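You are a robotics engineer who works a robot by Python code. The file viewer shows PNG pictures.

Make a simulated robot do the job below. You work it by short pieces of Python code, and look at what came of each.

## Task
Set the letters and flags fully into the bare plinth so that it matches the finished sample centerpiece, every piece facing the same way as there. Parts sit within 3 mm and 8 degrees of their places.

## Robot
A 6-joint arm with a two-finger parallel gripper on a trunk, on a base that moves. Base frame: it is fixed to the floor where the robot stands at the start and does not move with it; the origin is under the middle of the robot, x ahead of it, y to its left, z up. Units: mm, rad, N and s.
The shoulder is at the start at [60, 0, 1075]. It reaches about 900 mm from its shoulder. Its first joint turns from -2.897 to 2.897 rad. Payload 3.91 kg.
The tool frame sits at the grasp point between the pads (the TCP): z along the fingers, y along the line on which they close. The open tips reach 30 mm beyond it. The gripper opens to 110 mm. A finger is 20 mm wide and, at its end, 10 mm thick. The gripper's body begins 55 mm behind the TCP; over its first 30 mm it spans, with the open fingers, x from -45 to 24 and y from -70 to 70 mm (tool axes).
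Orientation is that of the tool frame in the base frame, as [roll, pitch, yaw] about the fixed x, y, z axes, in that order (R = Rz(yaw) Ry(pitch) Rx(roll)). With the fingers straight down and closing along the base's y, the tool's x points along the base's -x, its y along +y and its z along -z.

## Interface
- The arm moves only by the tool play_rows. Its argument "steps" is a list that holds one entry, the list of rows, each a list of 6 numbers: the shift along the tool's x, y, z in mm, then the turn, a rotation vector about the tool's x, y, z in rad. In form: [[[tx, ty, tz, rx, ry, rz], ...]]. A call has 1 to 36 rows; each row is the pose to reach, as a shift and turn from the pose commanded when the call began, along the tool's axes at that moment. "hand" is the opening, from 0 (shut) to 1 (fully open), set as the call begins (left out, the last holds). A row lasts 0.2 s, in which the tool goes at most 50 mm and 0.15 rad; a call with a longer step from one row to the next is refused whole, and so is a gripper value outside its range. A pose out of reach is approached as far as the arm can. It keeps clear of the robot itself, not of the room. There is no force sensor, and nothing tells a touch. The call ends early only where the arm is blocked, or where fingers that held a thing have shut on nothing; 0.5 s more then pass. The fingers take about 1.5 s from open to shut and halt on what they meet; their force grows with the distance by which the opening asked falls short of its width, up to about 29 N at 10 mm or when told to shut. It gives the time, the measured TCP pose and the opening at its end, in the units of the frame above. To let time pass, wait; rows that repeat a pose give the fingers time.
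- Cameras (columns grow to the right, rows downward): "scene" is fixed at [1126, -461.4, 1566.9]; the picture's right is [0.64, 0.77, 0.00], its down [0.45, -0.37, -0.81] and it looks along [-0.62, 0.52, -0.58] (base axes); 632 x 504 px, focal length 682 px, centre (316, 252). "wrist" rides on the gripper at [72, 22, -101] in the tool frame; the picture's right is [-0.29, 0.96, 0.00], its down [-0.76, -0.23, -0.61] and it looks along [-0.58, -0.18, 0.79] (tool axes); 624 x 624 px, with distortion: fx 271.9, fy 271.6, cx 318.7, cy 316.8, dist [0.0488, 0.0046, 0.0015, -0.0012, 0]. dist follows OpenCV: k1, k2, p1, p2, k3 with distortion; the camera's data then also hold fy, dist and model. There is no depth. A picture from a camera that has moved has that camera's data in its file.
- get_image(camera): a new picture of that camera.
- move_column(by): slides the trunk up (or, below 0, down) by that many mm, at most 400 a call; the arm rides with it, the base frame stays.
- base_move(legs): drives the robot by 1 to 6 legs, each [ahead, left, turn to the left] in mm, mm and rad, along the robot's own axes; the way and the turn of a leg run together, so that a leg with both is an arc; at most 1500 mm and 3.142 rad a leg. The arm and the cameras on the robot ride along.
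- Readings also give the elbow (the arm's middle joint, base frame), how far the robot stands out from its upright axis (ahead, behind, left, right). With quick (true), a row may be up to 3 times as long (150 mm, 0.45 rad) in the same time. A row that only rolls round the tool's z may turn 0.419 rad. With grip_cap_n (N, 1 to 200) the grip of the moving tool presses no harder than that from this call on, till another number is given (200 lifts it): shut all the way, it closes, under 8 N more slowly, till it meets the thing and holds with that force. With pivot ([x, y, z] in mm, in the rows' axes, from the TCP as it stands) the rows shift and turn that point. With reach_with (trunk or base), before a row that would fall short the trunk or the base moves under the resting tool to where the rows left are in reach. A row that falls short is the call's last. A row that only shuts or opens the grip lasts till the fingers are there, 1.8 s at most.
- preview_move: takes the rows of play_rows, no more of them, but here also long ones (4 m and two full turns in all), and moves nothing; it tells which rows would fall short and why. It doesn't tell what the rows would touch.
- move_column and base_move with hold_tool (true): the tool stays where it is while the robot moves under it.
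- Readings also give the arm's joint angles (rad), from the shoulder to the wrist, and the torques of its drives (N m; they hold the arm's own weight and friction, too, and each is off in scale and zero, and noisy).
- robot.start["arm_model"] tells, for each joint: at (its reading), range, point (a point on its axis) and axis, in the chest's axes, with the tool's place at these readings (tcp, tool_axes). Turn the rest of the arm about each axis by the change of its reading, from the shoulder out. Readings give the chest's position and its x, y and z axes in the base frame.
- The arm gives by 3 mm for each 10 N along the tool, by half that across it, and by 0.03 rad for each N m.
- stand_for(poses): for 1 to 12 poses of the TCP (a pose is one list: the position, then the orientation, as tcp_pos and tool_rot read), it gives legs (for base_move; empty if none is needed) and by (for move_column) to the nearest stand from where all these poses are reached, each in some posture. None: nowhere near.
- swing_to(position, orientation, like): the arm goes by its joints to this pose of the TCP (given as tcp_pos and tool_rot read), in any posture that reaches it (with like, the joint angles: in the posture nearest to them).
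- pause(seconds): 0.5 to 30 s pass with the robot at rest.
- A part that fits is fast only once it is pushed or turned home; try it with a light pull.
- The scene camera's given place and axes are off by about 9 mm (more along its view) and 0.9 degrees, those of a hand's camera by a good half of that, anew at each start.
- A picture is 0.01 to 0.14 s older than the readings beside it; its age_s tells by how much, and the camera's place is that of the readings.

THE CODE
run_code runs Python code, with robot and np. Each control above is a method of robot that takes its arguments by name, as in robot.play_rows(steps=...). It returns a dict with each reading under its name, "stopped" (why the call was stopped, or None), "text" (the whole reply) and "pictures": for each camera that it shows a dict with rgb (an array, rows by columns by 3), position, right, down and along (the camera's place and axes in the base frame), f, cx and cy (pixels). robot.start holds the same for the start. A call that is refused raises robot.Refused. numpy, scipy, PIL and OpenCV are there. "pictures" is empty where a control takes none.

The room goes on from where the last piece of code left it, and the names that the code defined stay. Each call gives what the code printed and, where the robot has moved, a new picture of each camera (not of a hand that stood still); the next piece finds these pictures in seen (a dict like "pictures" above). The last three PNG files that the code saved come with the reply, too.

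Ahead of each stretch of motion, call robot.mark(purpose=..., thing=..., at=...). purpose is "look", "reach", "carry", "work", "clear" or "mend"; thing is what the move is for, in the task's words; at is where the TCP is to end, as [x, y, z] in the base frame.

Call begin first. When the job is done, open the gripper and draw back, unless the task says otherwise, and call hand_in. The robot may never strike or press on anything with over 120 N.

Request:
begin()

```text
The code runs in /workdir/runs/start0.
time_s: 0.0
tcp_pos: [285.8, -193.6, 1196.0]
tool_rot: [-3.14, 0.001, 3.141]
width: 110.1
joint angles: [0.712, -0.019, 0.0, 1.611, 0.0, 1.55, -0.712]
joint torques: [0.05, -4.88, 0.02, -7.92, -0.07, 0.01, -0.07]
elbow: [34.7, 24.1, 1439.9]
trunk travel left (down, up): [-515.0, 75.0]
robot x, y, heading: [3.5, -0.2, 0.001]
stands out: [340.0, 296.0, 296.0, 296.0]
chest position: [-1.0, 1.2, 1074.6]
chest axes: [[1.0, 0.0, 0.0], [0.0, 1.0, -0.0002], [0.0, 0.0002, 1.0]]
at 0 s; pictures: scene, wrist
```

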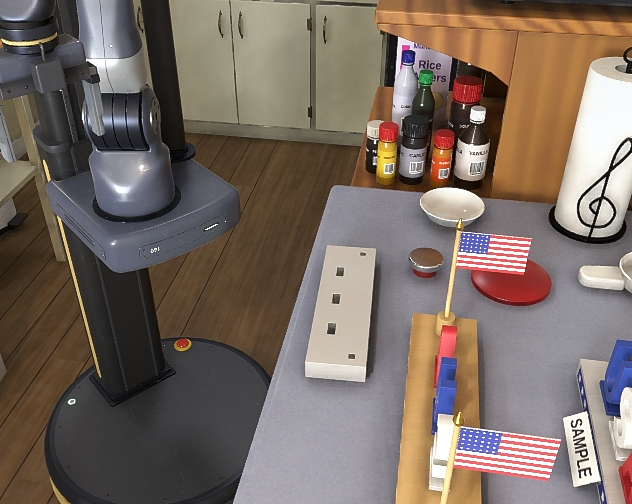

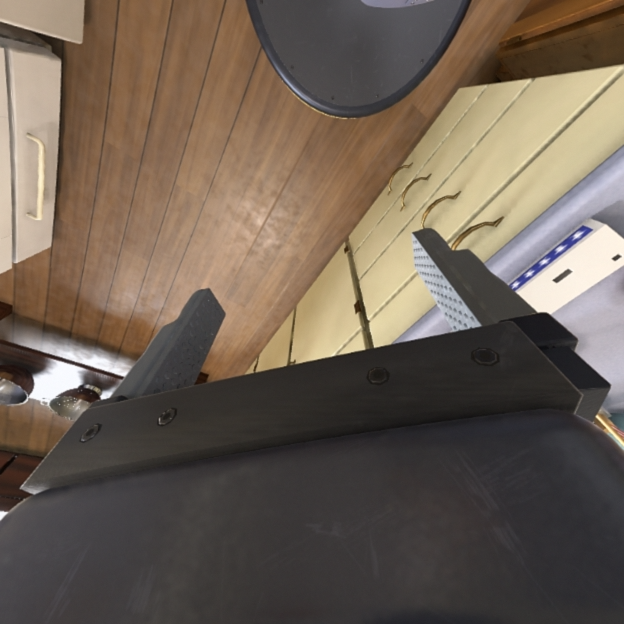

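```python
import cv2, json
from PIL import Image
s=robot.start
for k,v in s.items():
    if k not in('pictures','text'): print(k,v)
for c,p in s['pictures'].items():
    print(c,{k:v for k,v in p.items() if k!='rgb'})
im=s['pictures']['scene']['rgb']
Image.fromarray(im).resize((632*2,504*2),Image.LANCZOS).save('s2.png')
Image.fromarray(im[180:504,280:632]).resize((352*4,324*4),Image.LANCZOS).save('s3.png')
```

```text
stopped None
time_s 0.0
tcp_pos [285.8, -193.6, 1196.0]
tool_rot [-3.14, 0.001, 3.141]
width 110.1
joint angles [0.712, -0.019, 0.0, 1.611, 0.0, 1.55, -0.712]
joint torques [0.05, -4.88, 0.02, -7.92, -0.07, 0.01, -0.07]
elbow [34.7, 24.1, 1439.9]
trunk travel left (down, up) [-515.0, 75.0]
robot x, y, heading [3.5, -0.2, 0.001]
stands out [340.0, 296.0, 296.0, 296.0]
chest position [-1.0, 1.2, 1074.6]
chest axes [[1.0, 0.0, 0.0], [0.0, 1.0, -0.0002], [0.0, 0.0002, 1.0]]
arm_model {'at': [0.71227, -0.0199, 0.0, 1.61181, -0.00017, 1.54968, -0.71227], 'range': [[-2.86234, 2.86234], [-1.46608, 2.05949], [0.0, 0.0], [0.03491, 2.6529], [-2.86234, 2.86234], [-2.00713, 2.00713], [-3.00197, 3.00197]], 'point': [[60.0, -0.2, -165.5], [60.0, -0.2, 0.2], [58.3, 1.2, 109.3], [31.8, 24.0, 363.5], [112.7, -45.8, 331.2], [285.6, -195.1, 326.4], [285.6, -195.1, 256.4]], 'axis': [[0.0, 0.0002, -1.0], [0.6535, 0.7569, 0.0002], [0.0, 0.0, 0.0], [0.6535, 0.7569, 0.0002], [0.7567, -0.6534, -0.0212], [0.6535, 0.7569, 0.0001], [0.0, 0.0001, -1.0]], 'slides': [False, False, False, False, False, False, False], 'tcp': [285.6, -195.0, 121.4], 'tool_axes': [[-1.0, 0.0, 0.0], [0.0, 1.0, 0.0001], [0.0, 0.0001, -1.0]]}
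scene {'position': array([1126. , -461.4, 1566.9]), 'right': array([0.6384, 0.7697, 0.    ]), 'down': array([ 0.4497, -0.3729, -0.8116]), 'along': array([-0.6247,  0.5181, -0.5842]), 'f': 681.7, 'cx': 316.0, 'cy': 252.0, 'age_s': 0.089}
wrist {'position': array([ 214.2, -173.3, 1298. ]), 'right': array([ 0.2893,  0.9573, -0.0011]), 'down': array([ 0.7598, -0.229 ,  0.6086]), 'along': array([ 0.5823, -0.1768, -0.7935]), 'f': 271.9, 'cx': 318.7, 'cy': 316.8, 'fy': 271.6, 'dist': array([ 0.0488,  0.0046,  0.0015, -0.0012,  0.    ]), 'model': 'radial', 'age_s': 0.047}
at 0 s; pictures: s2.png, s3.png
```

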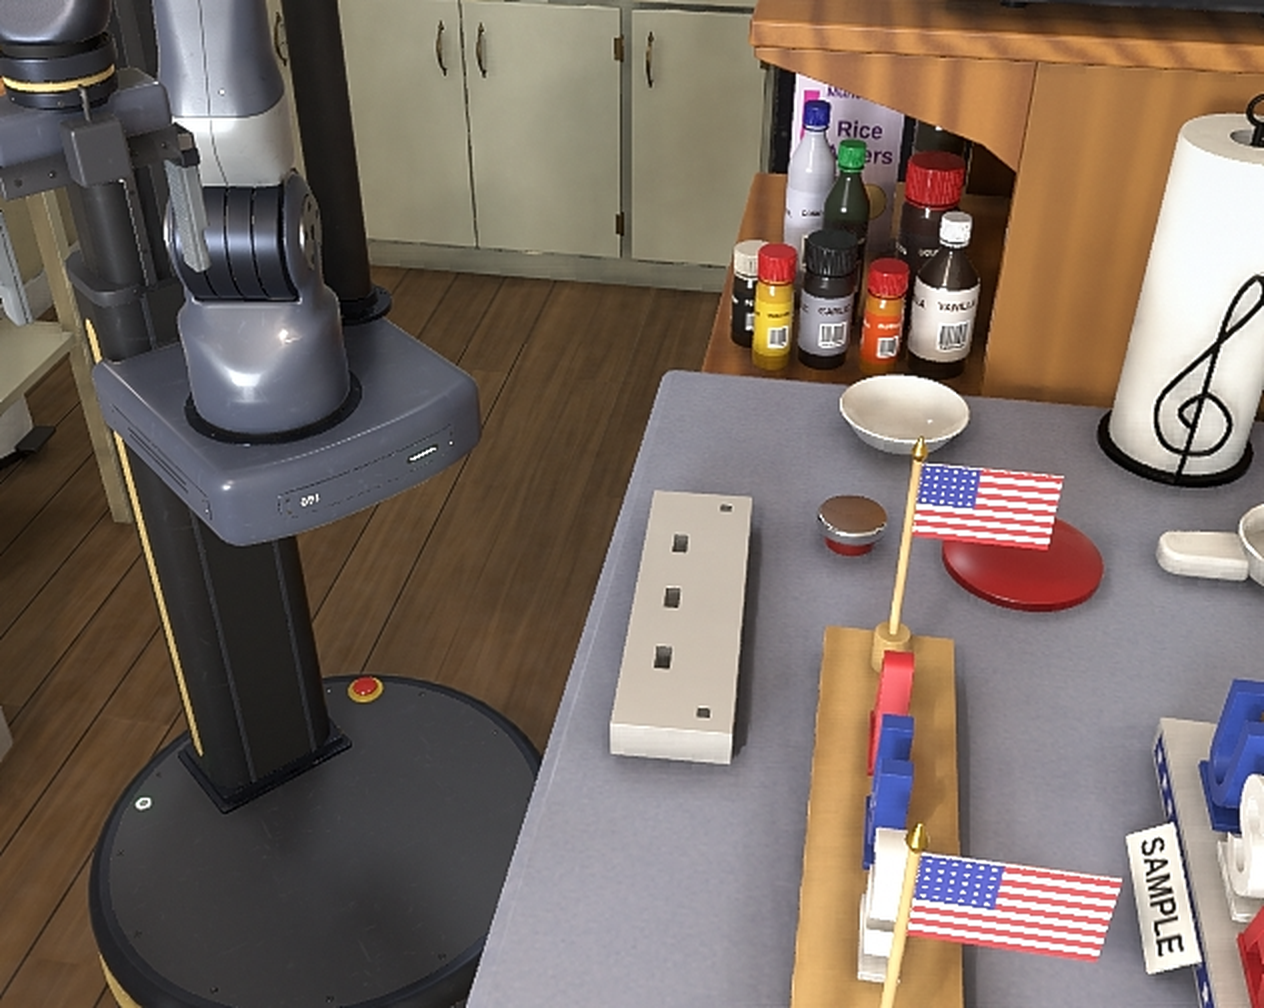

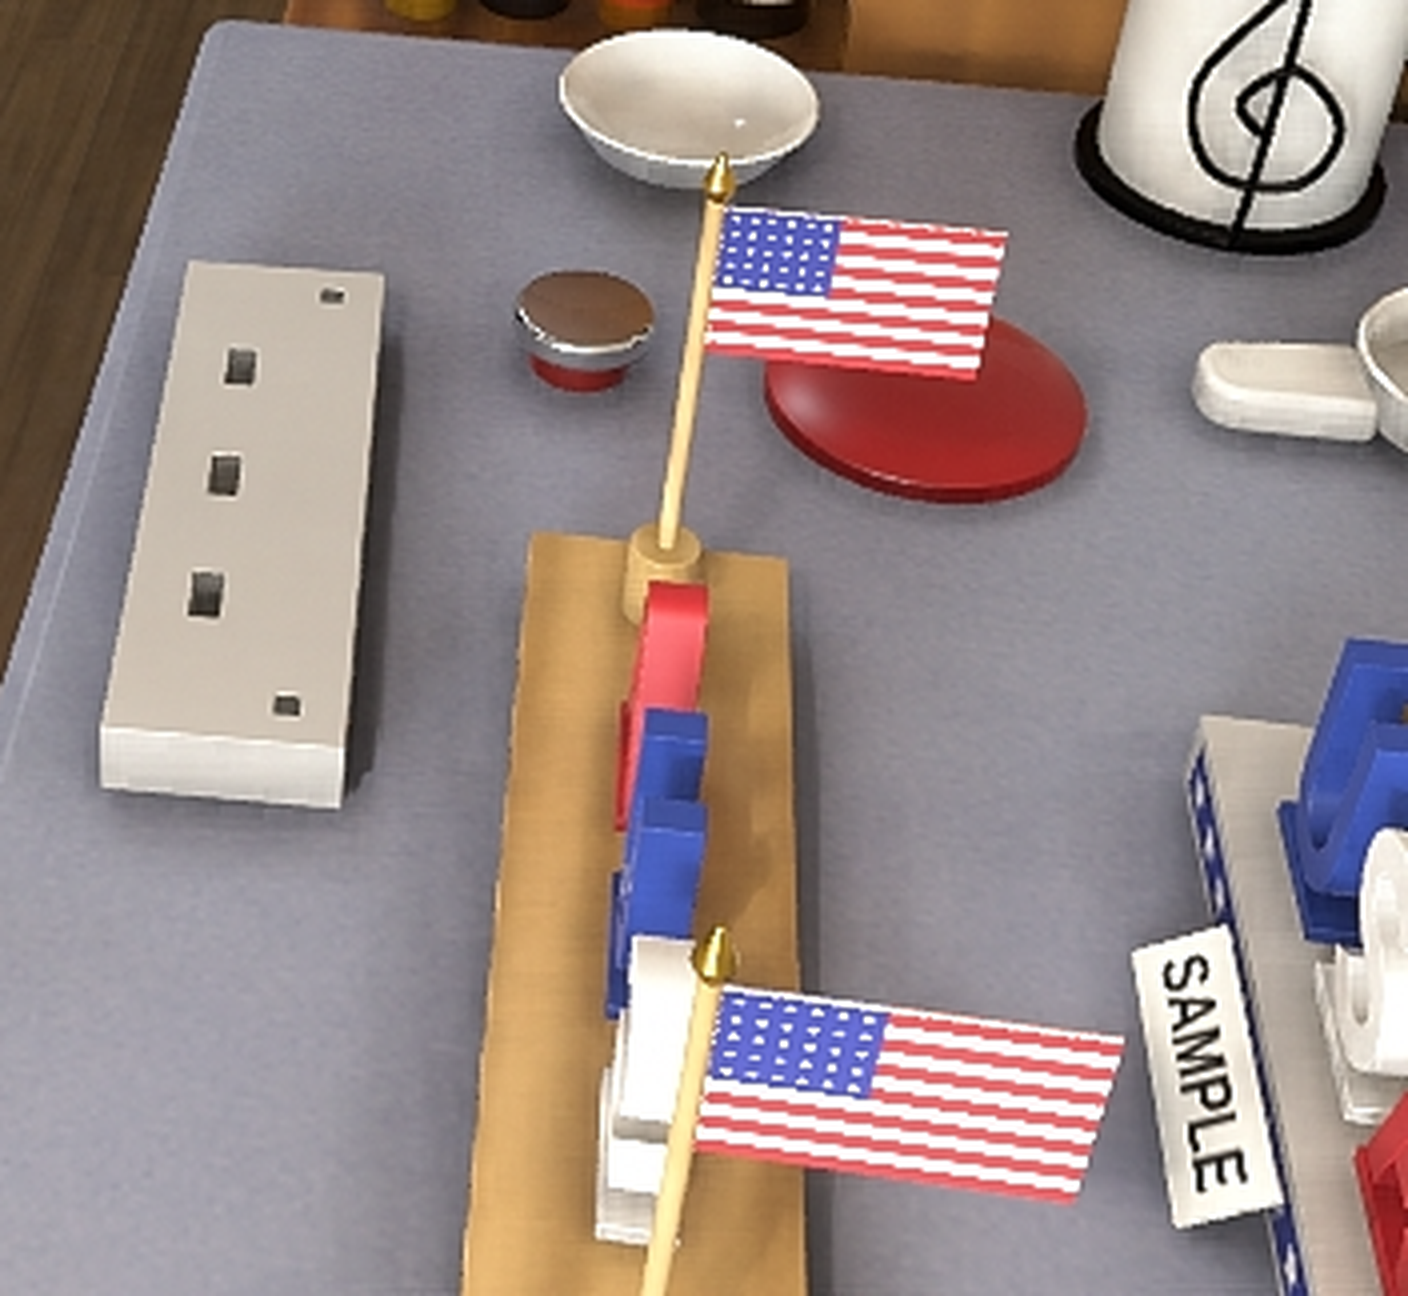

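```python
from scipy.spatial.transform import Rotation as Rot
def camR(p): return np.array([p['right'],p['down'],p['along']]).T
def ray(p,uv):
    u,v=uv
    if 'dist' in p:
        K=np.array([[p['f'],0,p['cx']],[0,p['fy'],p['cy']],[0,0,1]])
        x,y=cv2.undistortPointsIter(np.array([[[u,v]]],float),K,np.array(p['dist']),None,None,(3,50,1e-9))[0,0]
    else: x,y=(u-p['cx'])/p['f'],(v-p['cy'])/p['f']
    d=camR(p)@np.array([x,y,1]);return np.array(p['position'],float),d/np.linalg.norm(d)
def onz(p,uv,z):
    o,d=ray(p,uv);return o+d*(z-o[2])/d[2]
def proj(p,X):
    X=np.atleast_2d(np.array(X,float));c=(X-p['position'])@camR(p)
    if 'dist' in p:
        K=np.array([[p['f'],0,p['cx']],[0,p['fy'],p['cy']],[0,0,1]])
        return cv2.projectPoints(c,np.zeros(3),np.zeros(3),K,np.array(p['dist']))[0][:,0]
    return np.c_[c[:,0]/c[:,2]*p['f']+p['cx'],c[:,1]/c[:,2]*p['f']+p['cy']]
def tri(obs):
    A=np.zeros((3,3));b=np.zeros(3);rs=[ray(p,uv) for p,uv in obs]
    for o,d in rs:
        M=np.eye(3)-np.outer(d,d);A+=M;b+=M@o
    X=np.linalg.solve(A,b)
    return X,[round(float(np.linalg.norm(np.cross(X-o,d))),2) for o,d in rs]
def crop(p,x0,y0,x1,y1,k,name,grid=True,step=10):
    im=p['rgb'] if isinstance(p,dict) else p
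    c=np.array(Image.fromarray(im[y0:y1,x0:x1]).resize(((x1-x0)*k,(y1-y0)*k),Image.BICUBIC))
    if grid:
        for x in range((x0//step+1)*step,x1,step):
            X=int((x-x0+.5)*k);cv2.line(c,(X,0),(X,8),(0,255,0),1);cv2.putText(c,str(x),(X-12,20),0,.38,(0,255,0),1)
        for y in range((y0//step+1)*step,y1,step):
            Y=int((y-y0+.5)*k);cv2.line(c,(0,Y),(8,Y),(0,255,0),1);cv2.putText(c,str(y),(10,Y+4),0,.38,(0,255,0),1)
    Image.fromarray(c).save(name)
np.set_printoptions(precision=2,suppress=True,linewidth=150)
S0=s['pictures']['scene'];W0=s['pictures']['wrist']
crop(W0,490,190,624,330,8,'a.png')
crop(S0,290,235,400,390,8,'b.png')
```

```text
at 0 s; pictures: a.png, b.png
```

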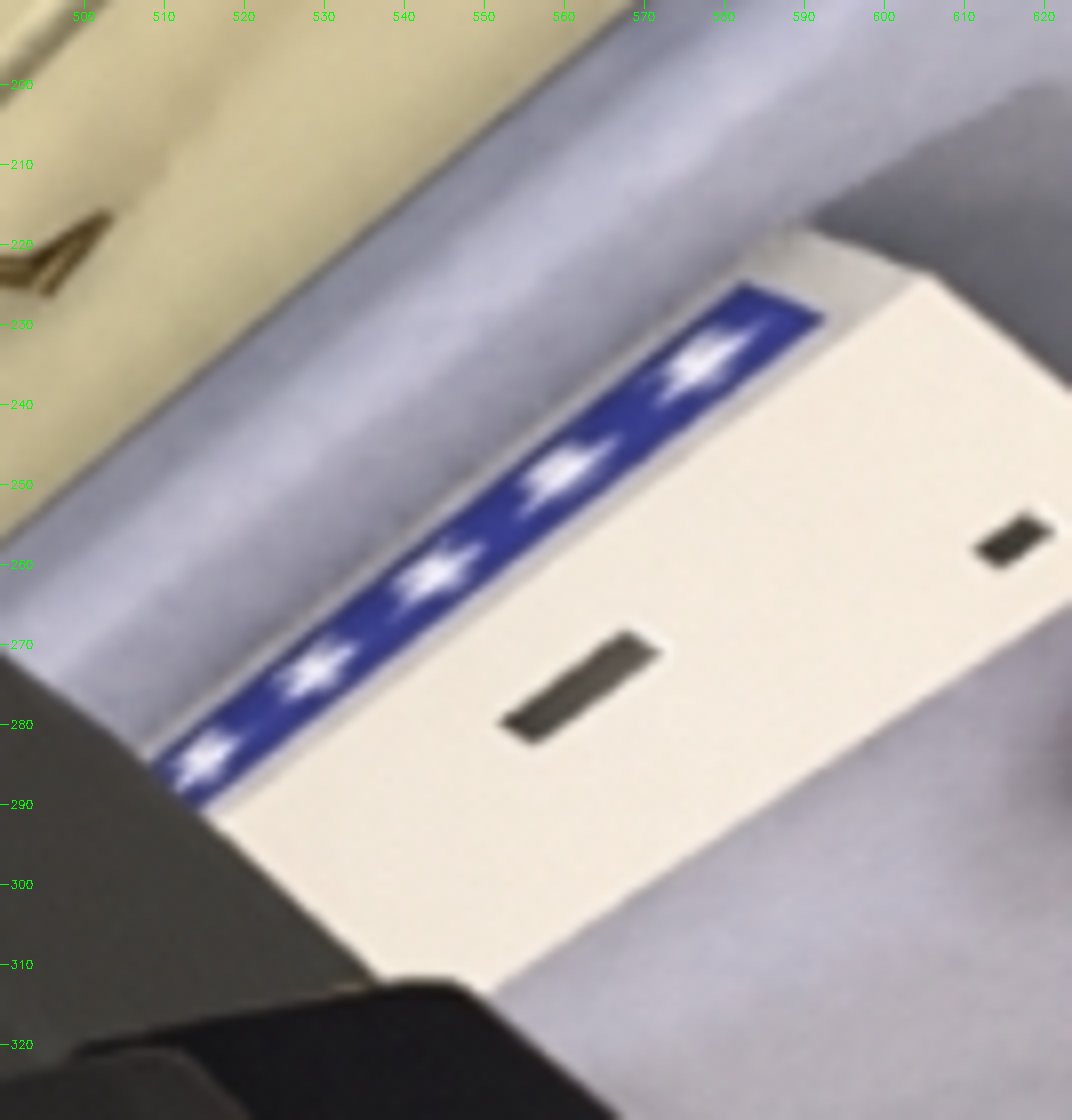

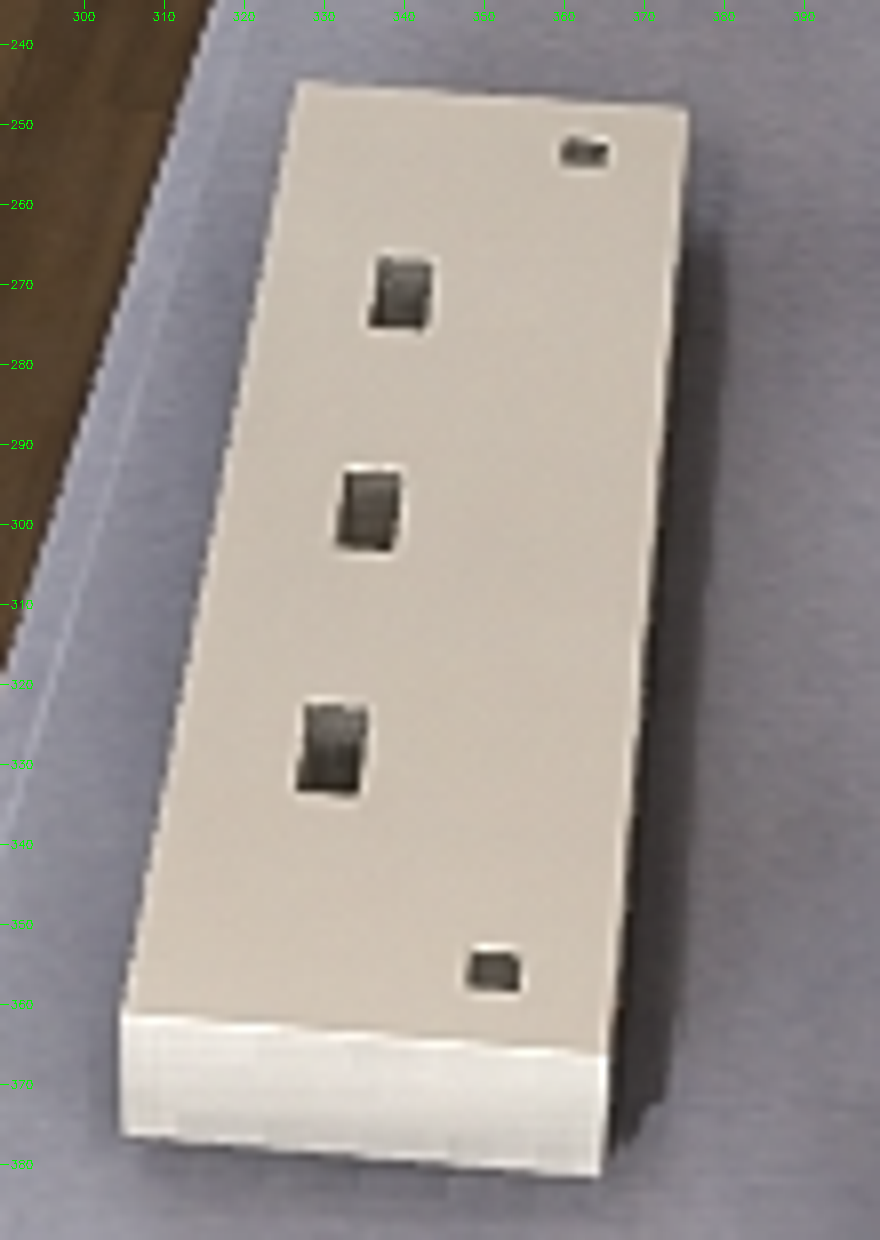

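```python
for a,b in [((605.5,223.5),(326.8,244.7)),((616,257),(362.5,253.5)),((562,275.5),(339.6,271))]:
    print(tri([(W0,a),(S0,b)]))
```

```text
(array([440.64, 133.77, 933.39]), [5.16, 5.16])
(array([496.47, 160.39, 934.25]), [4.76, 4.76])
(array([507.9 , 102.14, 933.98]), [4.66, 4.66])
at 0 s; pictures: none, as the robot has not moved
```

```python
zt=934
for n,uv in dict(FL=(326.8,244.7),BL=(375.5,248),BR=(365.5,366),FR=(305,361),s1=(339.6,271),s2=(335.7,298.2),s3=(331,328),h1=(362.5,253.5),h2=(351.2,355.8)).items():
    print(n,onz(S0,uv,zt))
for z in (900,905,910): print(z,onz(S0,(305,376.3),z),onz(S0,(364.3,381.5),z))
zc=906
for n,uv in dict(edge0=(333,186),edge1=(234,503),rackFL=(413,314),rackBL=(477,320),rackF=(396.5,503),rackB=(482,503)).items():
    print(n,onz(S0,uv,zc),onz(S0,uv,zc+25))
for n,uv in dict(sFL=(580.5,359),sF=(606,503)).items(): print(n,onz(S0,uv,zt))
print('flag1 base',onz(S0,(446.5,316.5),955))
for z in (1050,1075,1100,1125): print(z,onz(S0,(460,218.5),z),onz(S0,(459.5,412),z))
crop(S0,400,300,520,504,6,'a.png')
crop(S0,550,330,632,504,6,'b.png')
```

```text
FL [444.83 126.17 934.  ]
BL [501.64 180.27 934.  ]
BR [683.68 -11.61 934.  ]
FR [626.84 -65.99 934.  ]
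s1 [510.58  95.92 934.  ]
s2 [555.9   48.59 934.  ]
s3 [600.19   1.5  934.  ]
h1 [499.39 154.   934.  ]
h2 [658.1  -13.35 934.  ]
900 [622.31 -62.74 900.  ] [679.78  -8.18 900.  ]
905 [626.08 -65.73 905.  ] [683.13 -11.58 905.  ]
910 [629.86 -68.72 910.  ] [686.48 -14.97 910.  ]
edge0 [273.36 288.09 906.  ] [305.61 259.74 931.  ]
edge1 [ 724.9  -245.69  906.  ] [ 740.07 -253.85  931.  ]
rackFL [630.88 134.91 906.  ] [649.61 112.35 931.  ]
rackBL [699.68 197.04 906.  ] [715.8  172.14 931.  ]
rackF [ 838.79 -108.36  906.  ] [ 849.66 -121.72  931.  ]
rackB [898.72 -36.11 906.  ] [907.32 -52.2  931.  ]
sFL [853.47 212.97 934.  ]
sF [991.58  46.22 934.  ]
flag1 base [700.22 121.96 955.  ]
1050 [ 639.84  202.41 1050.  ] [ 869.27  -65.99 1050.  ]
1075 [ 663.35  170.3  1075.  ] [ 881.69  -85.12 1075.  ]
1100 [ 686.87  138.2  1100.  ] [ 894.1  -104.24 1100.  ]
1125 [ 710.38  106.09 1125.  ] [ 906.52 -123.37 1125.  ]
at 0 s; pictures: a.png, b.png
```

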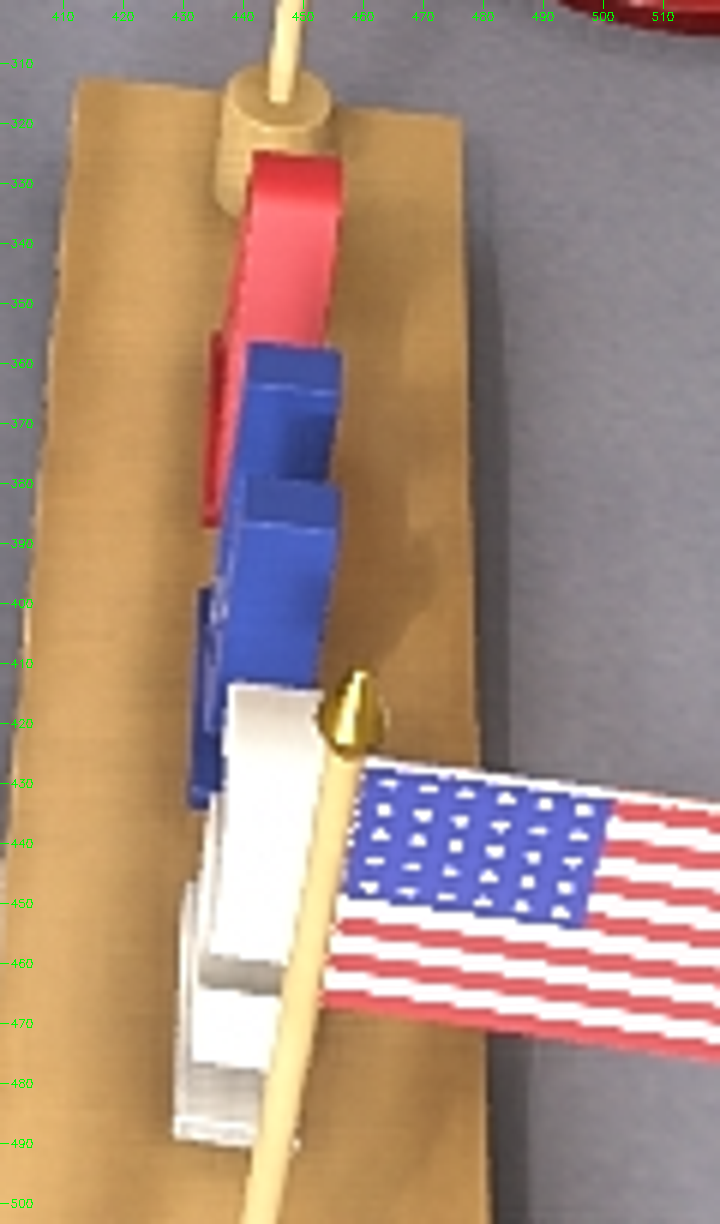

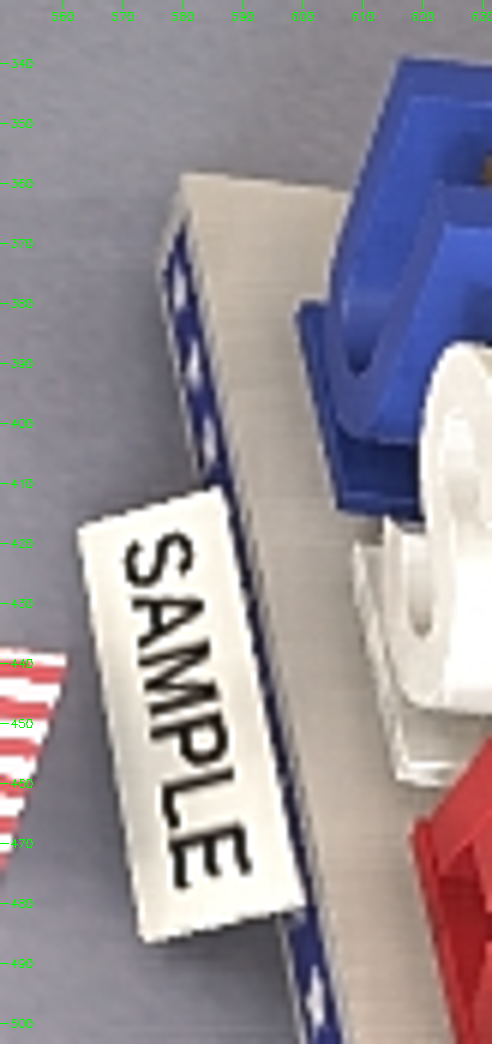

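```python
ang=np.radians(40.2);N=np.array([np.cos(ang),np.sin(ang),0]);Rr=np.array([np.sin(ang),-np.cos(ang),0]);Z=np.array([0,0,1.])
def C(n,r,z): return n*N+r*Rr+z*Z
def toC(X): X=np.array(X,float);return np.stack([X@N,X@Rr,X@Z],-1)
def ortho(p,z,r0,r1,n0,n1,k):
    rr,nn=np.meshgrid(np.arange(r0,r1,1/k),np.arange(n1,n0,-1/k))
    X=nn.reshape(-1,1)*N+rr.reshape(-1,1)*Rr+z*Z
    uv=proj(p,X).astype(np.float32);uv[((X-p['position'])@p['along'])<1]=-10
    return cv2.remap(p['rgb'],uv[:,0].reshape(rr.shape),uv[:,1].reshape(rr.shape),cv2.INTER_CUBIC)
a=ortho(W0,0,-600,1400,-1100,700,.4)
for r_ in (0,430): cv2.circle(a,(int((r_+600)*.4),int(700*.4)),int(296*.4),(0,255,0),1)
Image.fromarray(a).save('a.png')
crop(S0,0,0,160,160,6,'b.png')
```

```text
at 0 s; pictures: a.png, b.png
```

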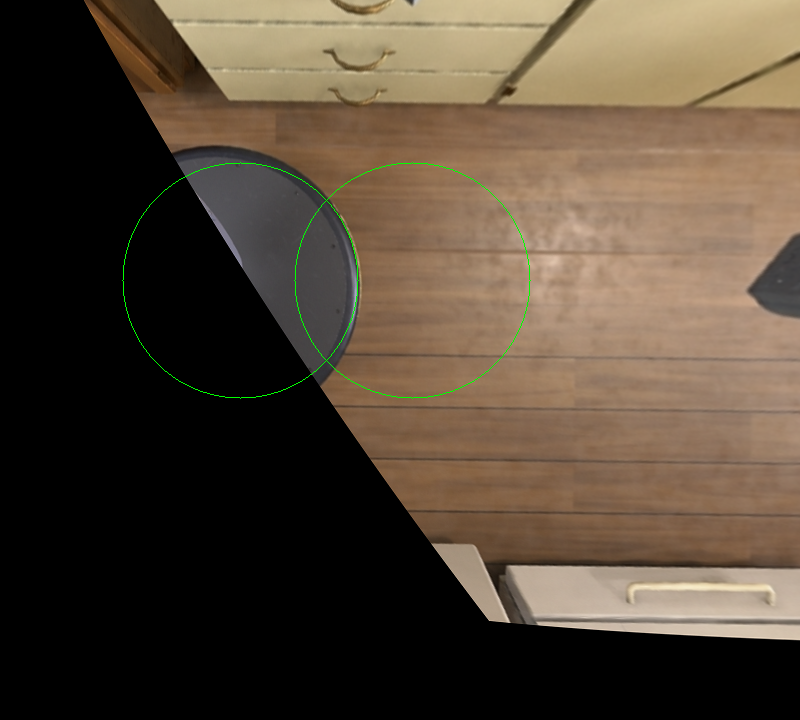

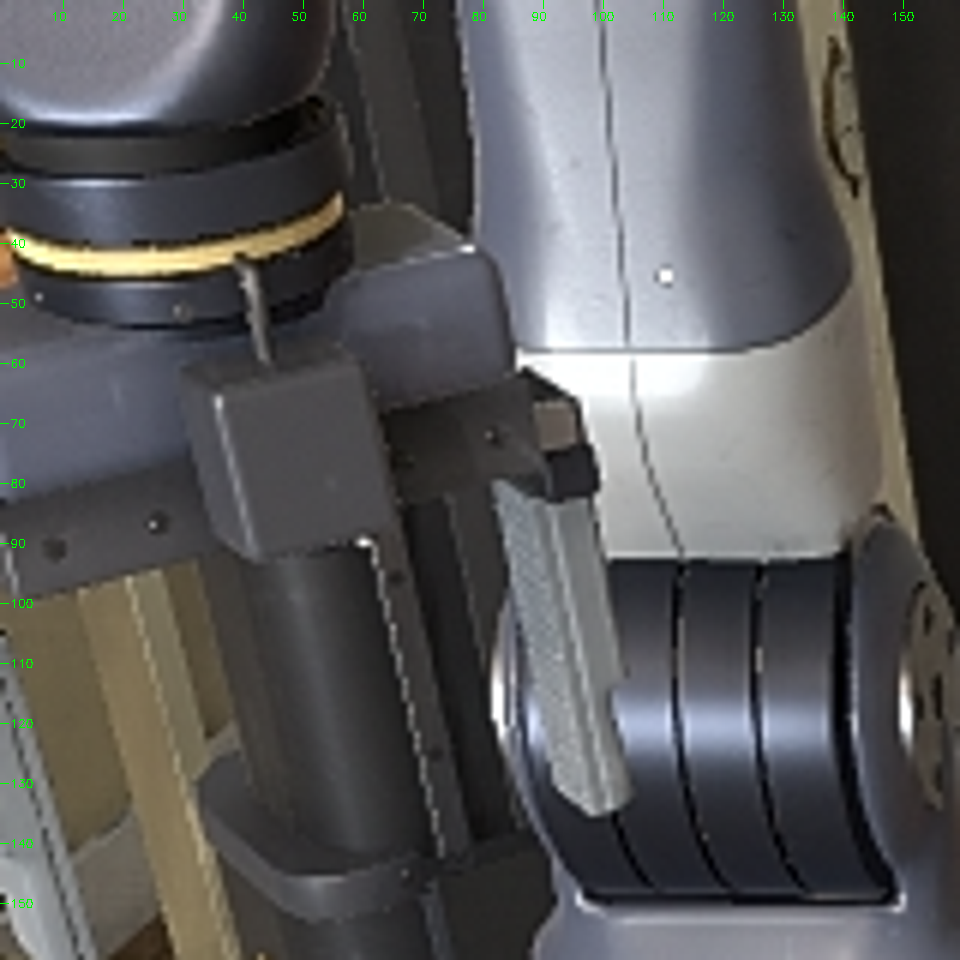

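```python
D=C(0,430,0)[:2]-np.array([3.5,-.2]);ph=ang-0.001
A=np.array([[np.sin(ph),-(1-np.cos(ph))],[1-np.cos(ph),np.sin(ph)]])/ph
leg=np.linalg.solve(A,D);print(leg)
robot.mark(purpose="reach",thing="letters",at=C(283,624,1196).round().tolist())
r=robot.base_move(legs=[[float(leg[0]),float(leg[1]),float(ph)]])
print(r['text'])
```

```text
[ 147.76 -410.7 ]
time_s: 2.7
tcp_pos: [616.8, -287.8, 1196.7]
tool_rot: [-3.141, -0.002, -2.437]
width: 110.1
joint angles: [0.712, -0.019, 0.0, 1.611, 0.0, 1.55, -0.712]
joint torques: [-0.02, -4.94, -0.06, -7.5, -0.03, -0.07, -0.01]
elbow: [282.1, -287.1, 1439.6]
trunk travel left (down, up): [-515.0, 75.0]
robot x, y, heading: [276.3, -323.0, 0.704]
stands out: [340.0, 296.0, 296.0, 296.0]
chest position: [274.3, -322.3, 1074.3]
chest axes: [[0.7625, 0.647, 0.0001], [-0.647, 0.7625, -0.0004], [-0.0004, 0.0003, 1.0]]
at 3 s; pictures: scene, wrist
```

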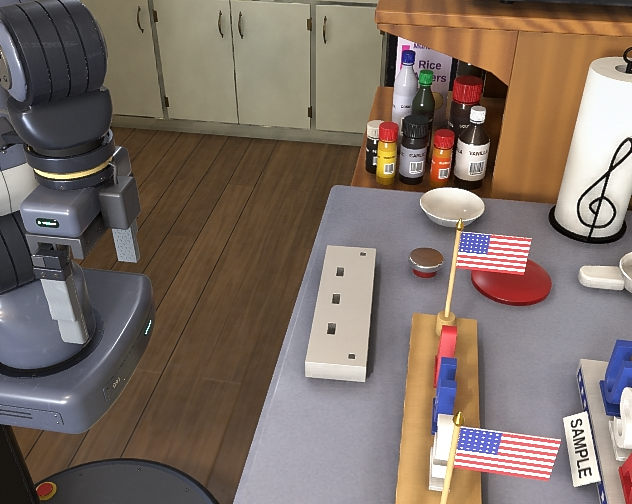

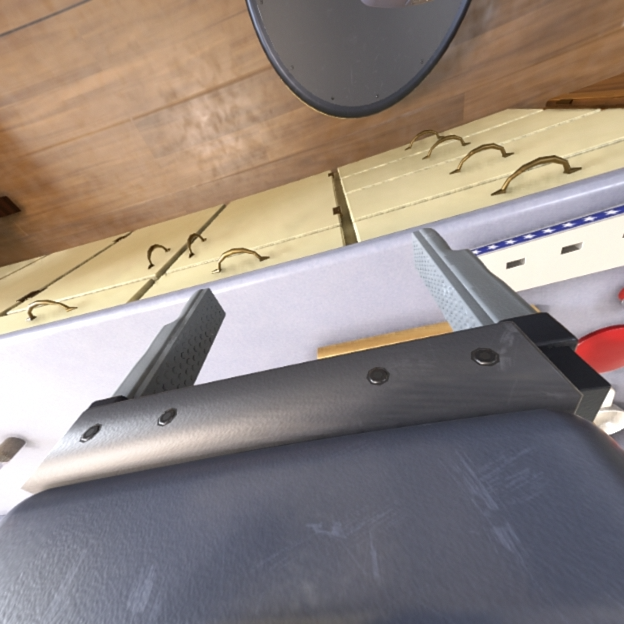

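```python
from scipy.spatial.transform import Slerp
last=r
views=[]
def pose_of(r): return np.array(r['tcp_pos'],float),Rot.from_euler('xyz',r['tool_rot'])
def snap(name):
    w=robot.get_image(camera='wrist');sc=robot.get_image(camera='scene')
    v=dict(name=name,w=w['pictures']['wrist'],s=sc['pictures']['scene'],r=w if 'tcp_pos' in w else last)
    views.append(v);return v
v=snap('afterbase');print(v['r']['text'])
def ori(xdir,zdir):
    z=np.array(zdir,float);z/=np.linalg.norm(z);x=np.array(xdir,float);x=x-z*(x@z);x/=np.linalg.norm(x)
    return Rot.from_matrix(np.c_[x,np.cross(z,x),z])
def plan(wps,p0,R0,v=38.,w=0.12,blend=25.,nmin=2):
    P=[p0]+[np.array(a,float) for a,b in wps];Q=[R0]+[b for a,b in wps]
    L=[max(np.linalg.norm(P[i+1]-P[i]),(Q[i].inv()*Q[i+1]).magnitude()*v/w,1e-3) for i in range(len(wps))]
    S=np.r_[0,np.cumsum(L)];sl=Slerp(S,Rot.concatenate(Q));P=np.array(P)
    def raw(t): t=np.clip(t,0,S[-1]);return np.array([np.interp(t,S,P[:,k]) for k in range(3)]),sl(t)
    def at(t):
        for i in range(1,len(S)-1):
            b=min(blend,L[i-1]/2,L[i]/2)
            if abs(t-S[i])<b:
                u=(t-S[i]+b)/(2*b);pa,qa=raw(S[i]-b+u*b);pb,qb=raw(S[i]+u*b)
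                return pa+(pb-pa)*u,qa*Rot.from_rotvec((qa.inv()*qb).as_rotvec()*u)
        return raw(t)
    n=nmin
    while True:
        k=np.arange(n)+.5;sp=np.minimum(1,np.minimum(k,n-k)/2.);sp=sp/sp.sum()*S[-1]
        if sp.max()<=v: break
        n+=1
    return [at(t) for t in np.cumsum(sp)]
def rows_of(ps,p0,R0): return [[float(x) for x in np.r_[R0.inv().apply(p-p0),(R0.inv()*q).as_rotvec()]] for p,q in ps]
def go(wps,hand=None,v=38.,w=.12,blend=25.,preview=False,nmin=2,**kw):
    global last
    p0,R0=pose_of(last);rows=rows_of(plan(wps,p0,R0,v,w,blend,nmin),p0,R0)
    if preview:
        print(len(rows),robot.preview_move(steps=[rows])['text']);return
    if hand is not None: kw['hand']=hand
    last=robot.play_rows(steps=[rows],**kw);p,R=pose_of(last)
    print('rows',len(rows),'stopped',last['stopped'],'at(n,r,z)',toC(p),'err',toC(p-wps[-1][0]),'rot err deg',np.degrees(toC((R*wps[-1][1].inv()).as_rotvec())),'width',last['width'],'\n  q',last['joint angles'],'tq',last['joint torques'])
    return last
p_,R_=pose_of(last);Wn=v['w']
tc0=R_.inv().apply(Wn['position']-p_);Rc0=R_.inv()*Rot.from_matrix(camR(Wn));print(tc0,Rc0.as_matrix().T)
def wcam(p,R,tc=None,Rc=None,rgb=None):
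    tc=tc0 if tc is None else tc;Rc=Rc0 if Rc is None else Rc
    M=(R*Rc).as_matrix();d=dict(Wn);d.update(position=p+R.apply(tc),right=M[:,0],down=M[:,1],along=M[:,2],rgb=rgb);return d
keys=dict(sL=C(850,330,1080),sR=C(850,720,1080),sB=C(790,520,910),f1=C(613,359,1110),f2=C(614,668,1110),U=C(613,513,980),pl=C(467,200,934),pr=C(467,450,934))
for yaw,tilt,pos in [(30,35,(430,540,1130)),(45,35,(450,530,1120)),(60,30,(470,530,1120))]:
    y=np.radians(yaw);t=np.radians(tilt)
    R=Rot.from_rotvec(Rr*t)*ori(-N*np.cos(y)+Rr*np.sin(y),-Z);c=wcam(C(*pos),R)
    print(yaw,tilt,toC(c['position']),{k:proj(c,X)[0].round().tolist() for k,X in keys.items()})
crop(v['s'],0,80,180,360,4,'a.png')
```

```text
time_s: 2.7
tcp_pos: [616.8, -287.8, 1196.7]
tool_rot: [-3.141, -0.002, -2.437]
width: 110.1
joint angles: [0.712, -0.019, 0.0, 1.611, 0.0, 1.55, -0.712]
joint torques: [-0.02, -4.94, -0.06, -7.5, -0.03, -0.07, -0.01]
elbow: [282.1, -287.1, 1439.6]
trunk travel left (down, up): [-515.0, 75.0]
robot x, y, heading: [276.3, -323.0, 0.704]
stands out: [340.0, 296.0, 296.0, 296.0]
chest position: [274.3, -322.3, 1074.3]
chest axes: [[0.7625, 0.647, 0.0001], [-0.647, 0.7625, -0.0004], [-0.0004, 0.0003, 1.0]]
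[  70.79   21.89 -100.77] [[-0.29  0.96 -0.  ]
 [-0.76 -0.23 -0.61]
 [-0.58 -0.18  0.79]]
30 35 [ 313.01  556.44 1171.1 ] {'sL': [383.0, 368.0], 'sR': [185.0, 336.0], 'sB': [309.0, 263.0], 'f1': [439.0, 369.0], 'f2': [167.0, 324.0], 'U': [327.0, 248.0], 'pl': [710.0, 187.0], 'pr': [446.0, 123.0]}
45 35 [ 338.51  564.58 1164.96] {'sL': [335.0, 378.0], 'sR': [122.0, 304.0], 'sB': [283.0, 256.0], 'f1': [395.0, 391.0], 'f2': [100.0, 285.0], 'U': [310.0, 244.0], 'pl': [643.0, 275.0], 'pr': [459.0, 148.0]}
60 30 [ 372.54  580.36 1180.09] {'sL': [284.0, 394.0], 'sR': [40.0, 267.0], 'sB': [255.0, 256.0], 'f1': [357.0, 413.0], 'f2': [33.0, 228.0], 'U': [297.0, 246.0], 'pl': [568.0, 336.0], 'pr': [460.0, 188.0]}
at 3 s; pictures: a.png
```

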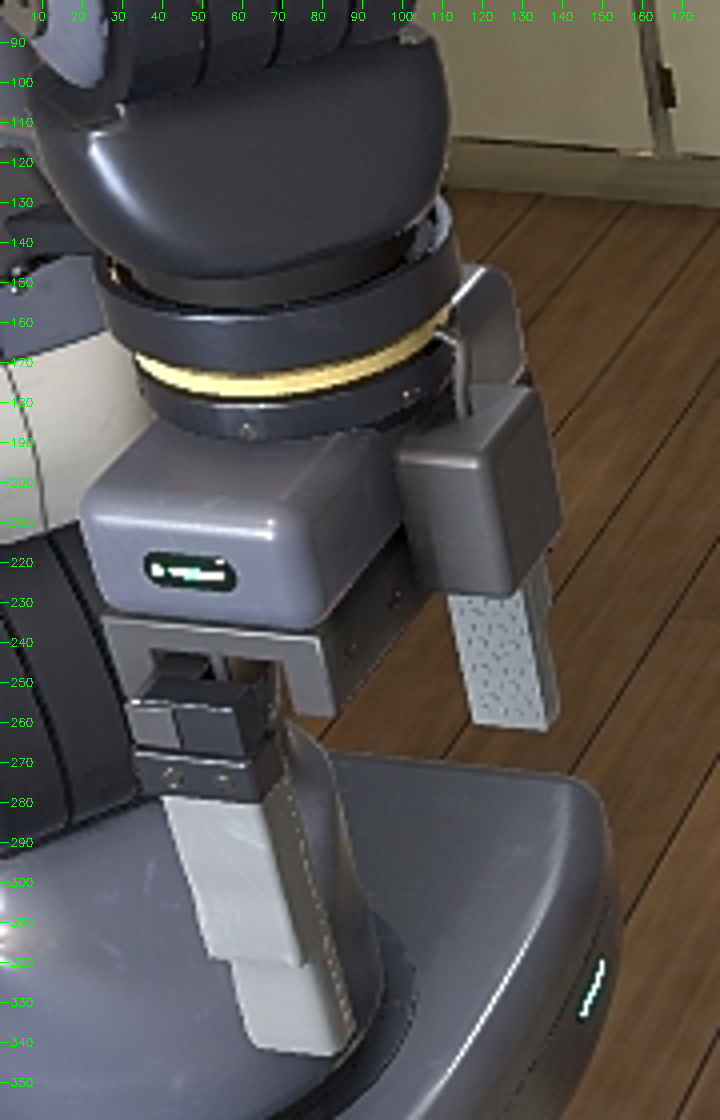

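```python
am=robot.start['arm_model']
def fk_chest(q):
    p=np.array(am['tcp'],float);R=Rot.from_matrix(np.array(am['tool_axes']).T)
    for i in range(6,-1,-1):
        a=np.array(am['axis'][i],float)
        if not a.any(): continue
        T=Rot.from_rotvec(a/np.linalg.norm(a)*(q[i]-am['at'][i]));o=np.array(am['point'][i])
        p=o+T.apply(p-o);R=T*R
    return p,R
chp=np.array([274.2,-323.2,1074.8]);chR=Rot.from_euler('z',0.7037)
def fk(r):
    p,R=fk_chest(r['joint angles']);dz=75.0-r['trunk travel left (down, up)'][1]
    return chp+dz*Z+chR.apply(p),chR*R
tc0=np.array([72.,22,-101])
print(fk(last)[0],pose_of(last)[0],Wn['position']-R_.apply(tc0))
cmd=(fk(last)[0],Rot.from_euler('xyz',[np.pi,0,0.7037-np.pi]))
def go(wps,hand=None,v=38.,w=.12,blend=25.,preview=False,nmin=2,**kw):
    global last,cmd
    p0,R0=cmd;rows=rows_of(plan(wps,p0,R0,v,w,blend,nmin),p0,R0)
    if preview:
        print(len(rows),robot.preview_move(steps=[rows])['text'].split('time_s')[0]);return
    if hand is not None: kw['hand']=hand
    last=robot.play_rows(steps=[rows],**kw);cmd=(np.array(wps[-1][0],float),wps[-1][1])
    print('rows',len(rows));report()
def report():
    p,R=pose_of(last);pf,Rf=fk(last)
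    print('stopped',last['stopped'],'t',last['time_s'],'cmd(n,r,z)',toC(cmd[0]),'width',last['width'],'trunk',last['trunk travel left (down, up)'])
    print('  read-cmd',toC(p-cmd[0]),np.degrees(toC((R*cmd[1].inv()).as_rotvec())),' fk-cmd',toC(pf-cmd[0]),np.degrees(toC((Rf*cmd[1].inv()).as_rotvec())))
    print('  q',last['joint angles'],'tq',last['joint torques'])
views[0]['cmd']=cmd
def snap(name):
    w=robot.get_image(camera='wrist');sc=robot.get_image(camera='scene')
    v=dict(name=name,w=w['pictures']['wrist'],s=sc['pictures']['scene'],r=w,cmd=cmd)
    for c,k in(('wrist','w'),('scene','s')):
        ims=[v[k]['rgb']]+[robot.get_image(camera=c)['pictures'][c]['rgb'] for _ in range(2)]
        v[k]=dict(v[k]);v[k]['rgb']=np.mean(ims,0).round().astype(np.uint8)
    print('view',len(views),name,' cam-cmd',toC(v['w']['position']-cmd[1].apply(tc0)-cmd[0]))
    views.append(v);return v
y=np.radians(40);t=np.radians(42)
Rl=Rot.from_rotvec(Rr*t)*ori(-N*np.cos(y)+Rr*np.sin(y),-Z);pl=C(490,515,1135)
c=wcam(pl,Rl);print({k:proj(c,X)[0].round().tolist() for k,X in keys.items()})
rows=rows_of(plan([(pl,Rl)],*cmd),*cmd);pv=robot.preview_move(steps=[rows]);print(pv['text'])
```

```text
[ 618.37 -286.97 1196.2 ] [ 616.8 -287.8 1196.7] [ 617.79 -287.1  1196.47]
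{'sL': [360.0, 344.0], 'sR': [137.0, 272.0], 'sB': [299.0, 212.0], 'f1': [428.0, 354.0], 'f2': [91.0, 242.0], 'U': [325.0, 187.0], 'pl': [811.0, 181.0], 'pr': [535.0, 0.0]}
every row is in reach
at 3 s; pictures: scene, wrist
```

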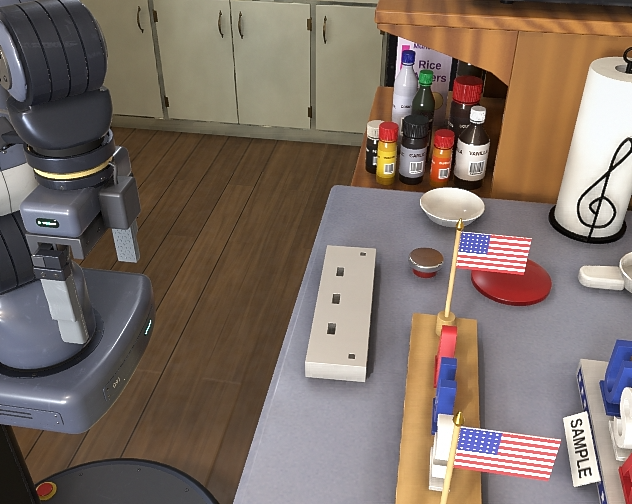

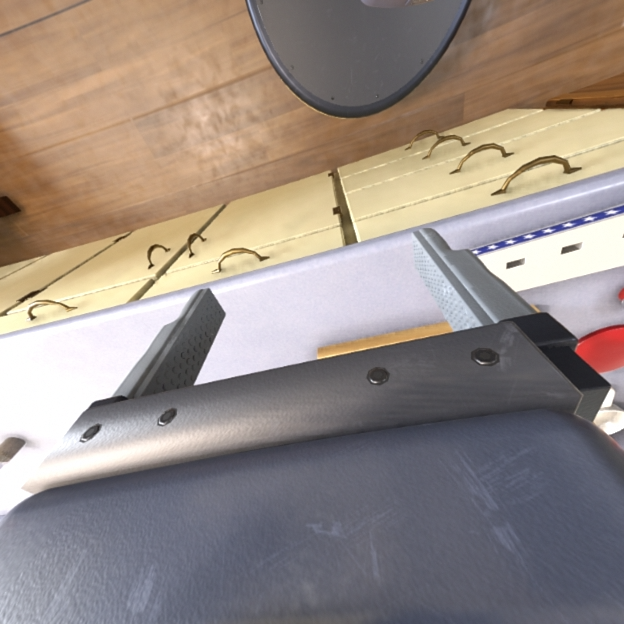

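```python
robot.mark(purpose="look",thing="sample centerpiece",at=pl.round().tolist())
go([(pl,Rl)])
v=snap('look')
im=v['w']['rgb'][::-1,::-1]
Image.fromarray(im[230:530,130:600]).resize((470*3,300*3),Image.LANCZOS).save('a.png')
```

```text
rows 11
stopped None t 5.4 cmd(n,r,z) [ 490.  515. 1135.] width 110.1 trunk [-515.0, 75.0]
  read-cmd [-2.51 -0.39 -0.5 ] [-0.21 -0.13 -0.26]  fk-cmd [-0.61 -0.95 -0.18] [-0.32 -0.18 -0.11]
  q [0.298, 0.094, 0.0, 1.857, 0.394, 0.515, -1.271] tq [-0.03, -7.23, -0.22, -7.3, 0.26, -0.56, -0.1]
view 1 look  cam-cmd [-1.11 -0.57  0.71]
at 5 s; pictures: scene, wrist, a.png
```

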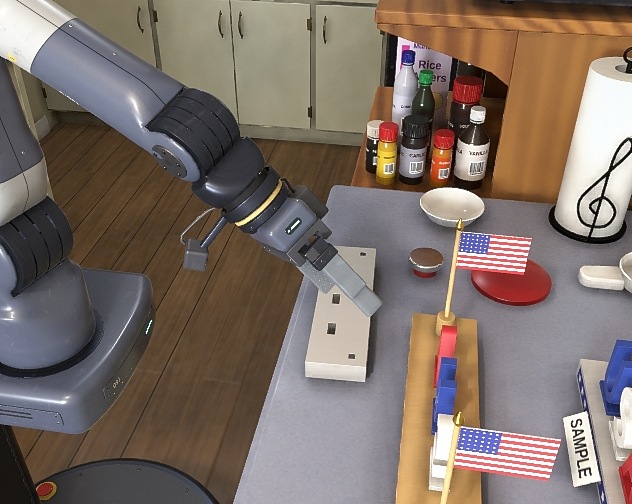

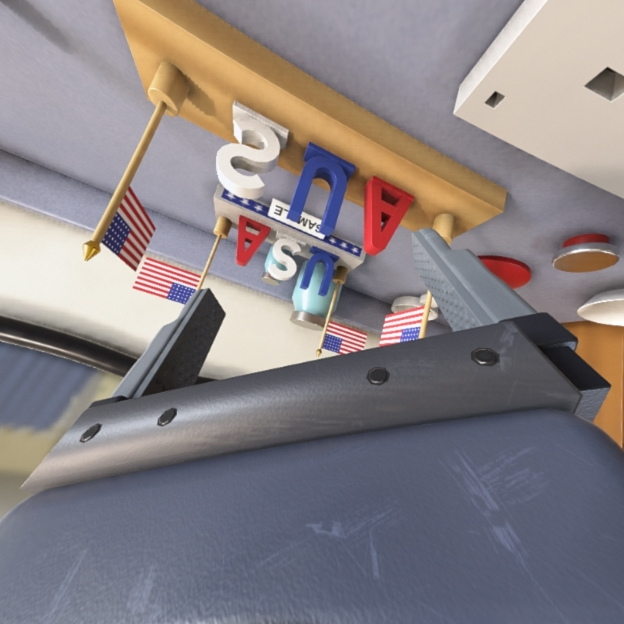

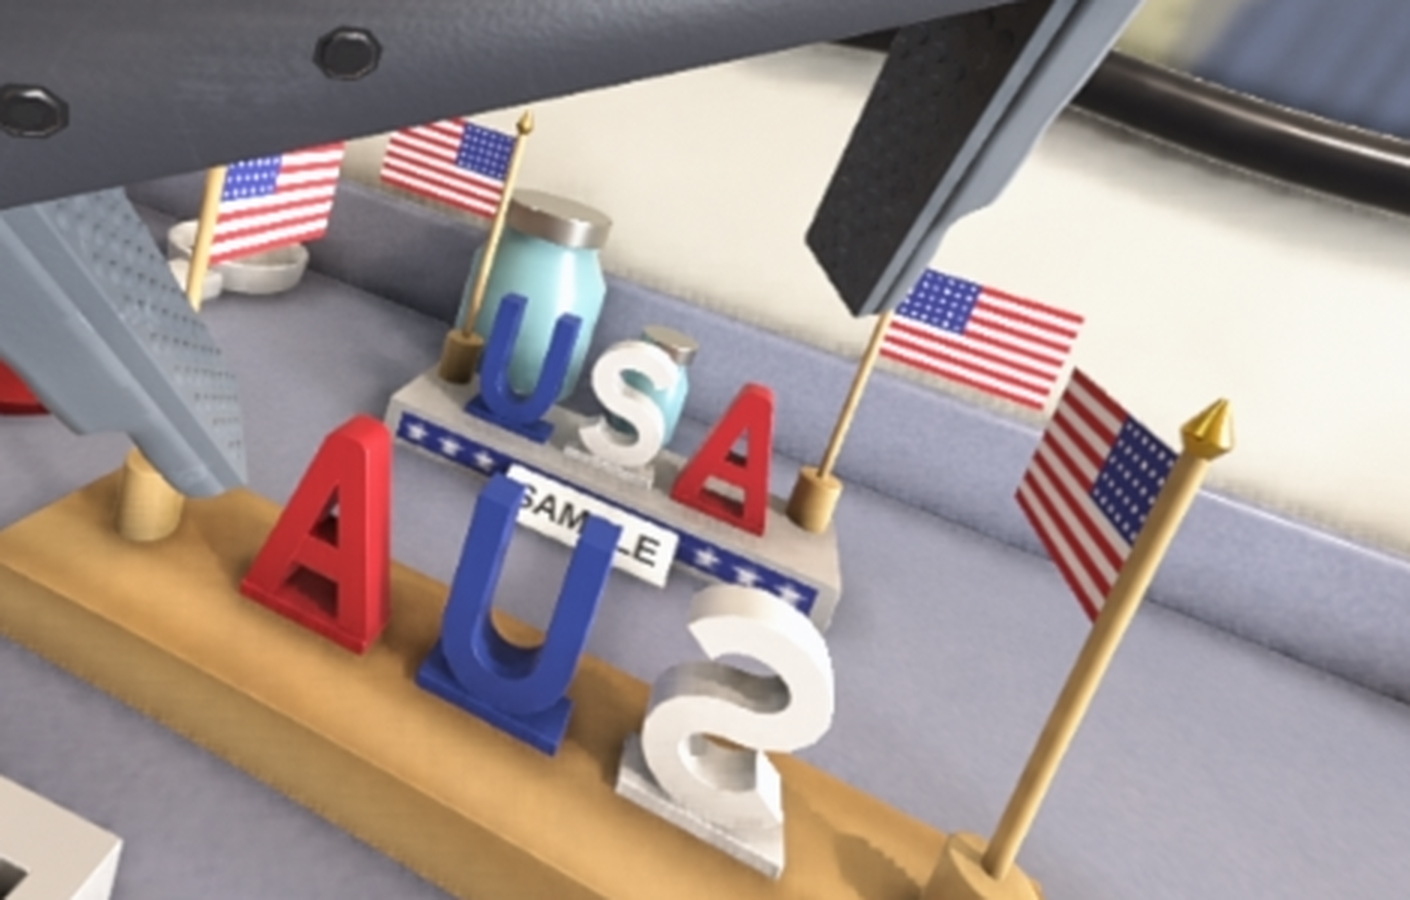

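```python
def rect(p,o,ex,ey,xr,yr,k,ticks=10):
    xx,yy=np.meshgrid(np.arange(xr[0],xr[1],1/k),np.arange(yr[1],yr[0],-1/k))
    X=o+xx.reshape(-1,1)*ex+yy.reshape(-1,1)*ey
    uv=proj(p,X).astype(np.float32);uv[((X-p['position'])@p['along'])<1]=-10
    c=cv2.remap(p['rgb'],uv[:,0].reshape(xx.shape),uv[:,1].reshape(xx.shape),cv2.INTER_CUBIC)
    if ticks:
        for x in np.arange(np.ceil(xr[0]/ticks)*ticks,xr[1],ticks):
            a=int(round((x-xr[0])*k));cv2.line(c,(a,0),(a,8),(0,255,0),1);cv2.putText(c,'%d'%x,(a-10,20),0,.35,(0,255,0),1)
        for y in np.arange(np.ceil(yr[0]/ticks)*ticks,yr[1],ticks):
            a=int(round((yr[1]-y)*k));cv2.line(c,(0,a),(8,a),(0,255,0),1);cv2.putText(c,'%d'%y,(10,a+4),0,.35,(0,255,0),1)
    return c
W1=views[1]['w'];S1=views[1]['s']
Image.fromarray(rect(W1,C(606,0,0),Rr,Z,(320,720),(890,1130),3.5,20)).save('a.png')
Image.fromarray(rect(W1,C(810,0,0),Rr,Z,(320,720),(890,1130),3.5,20)).save('b.png')
crop(W1,200,80,440,280,6,'c.png')
```

```text
at 5 s; pictures: a.png, b.png, c.png
```

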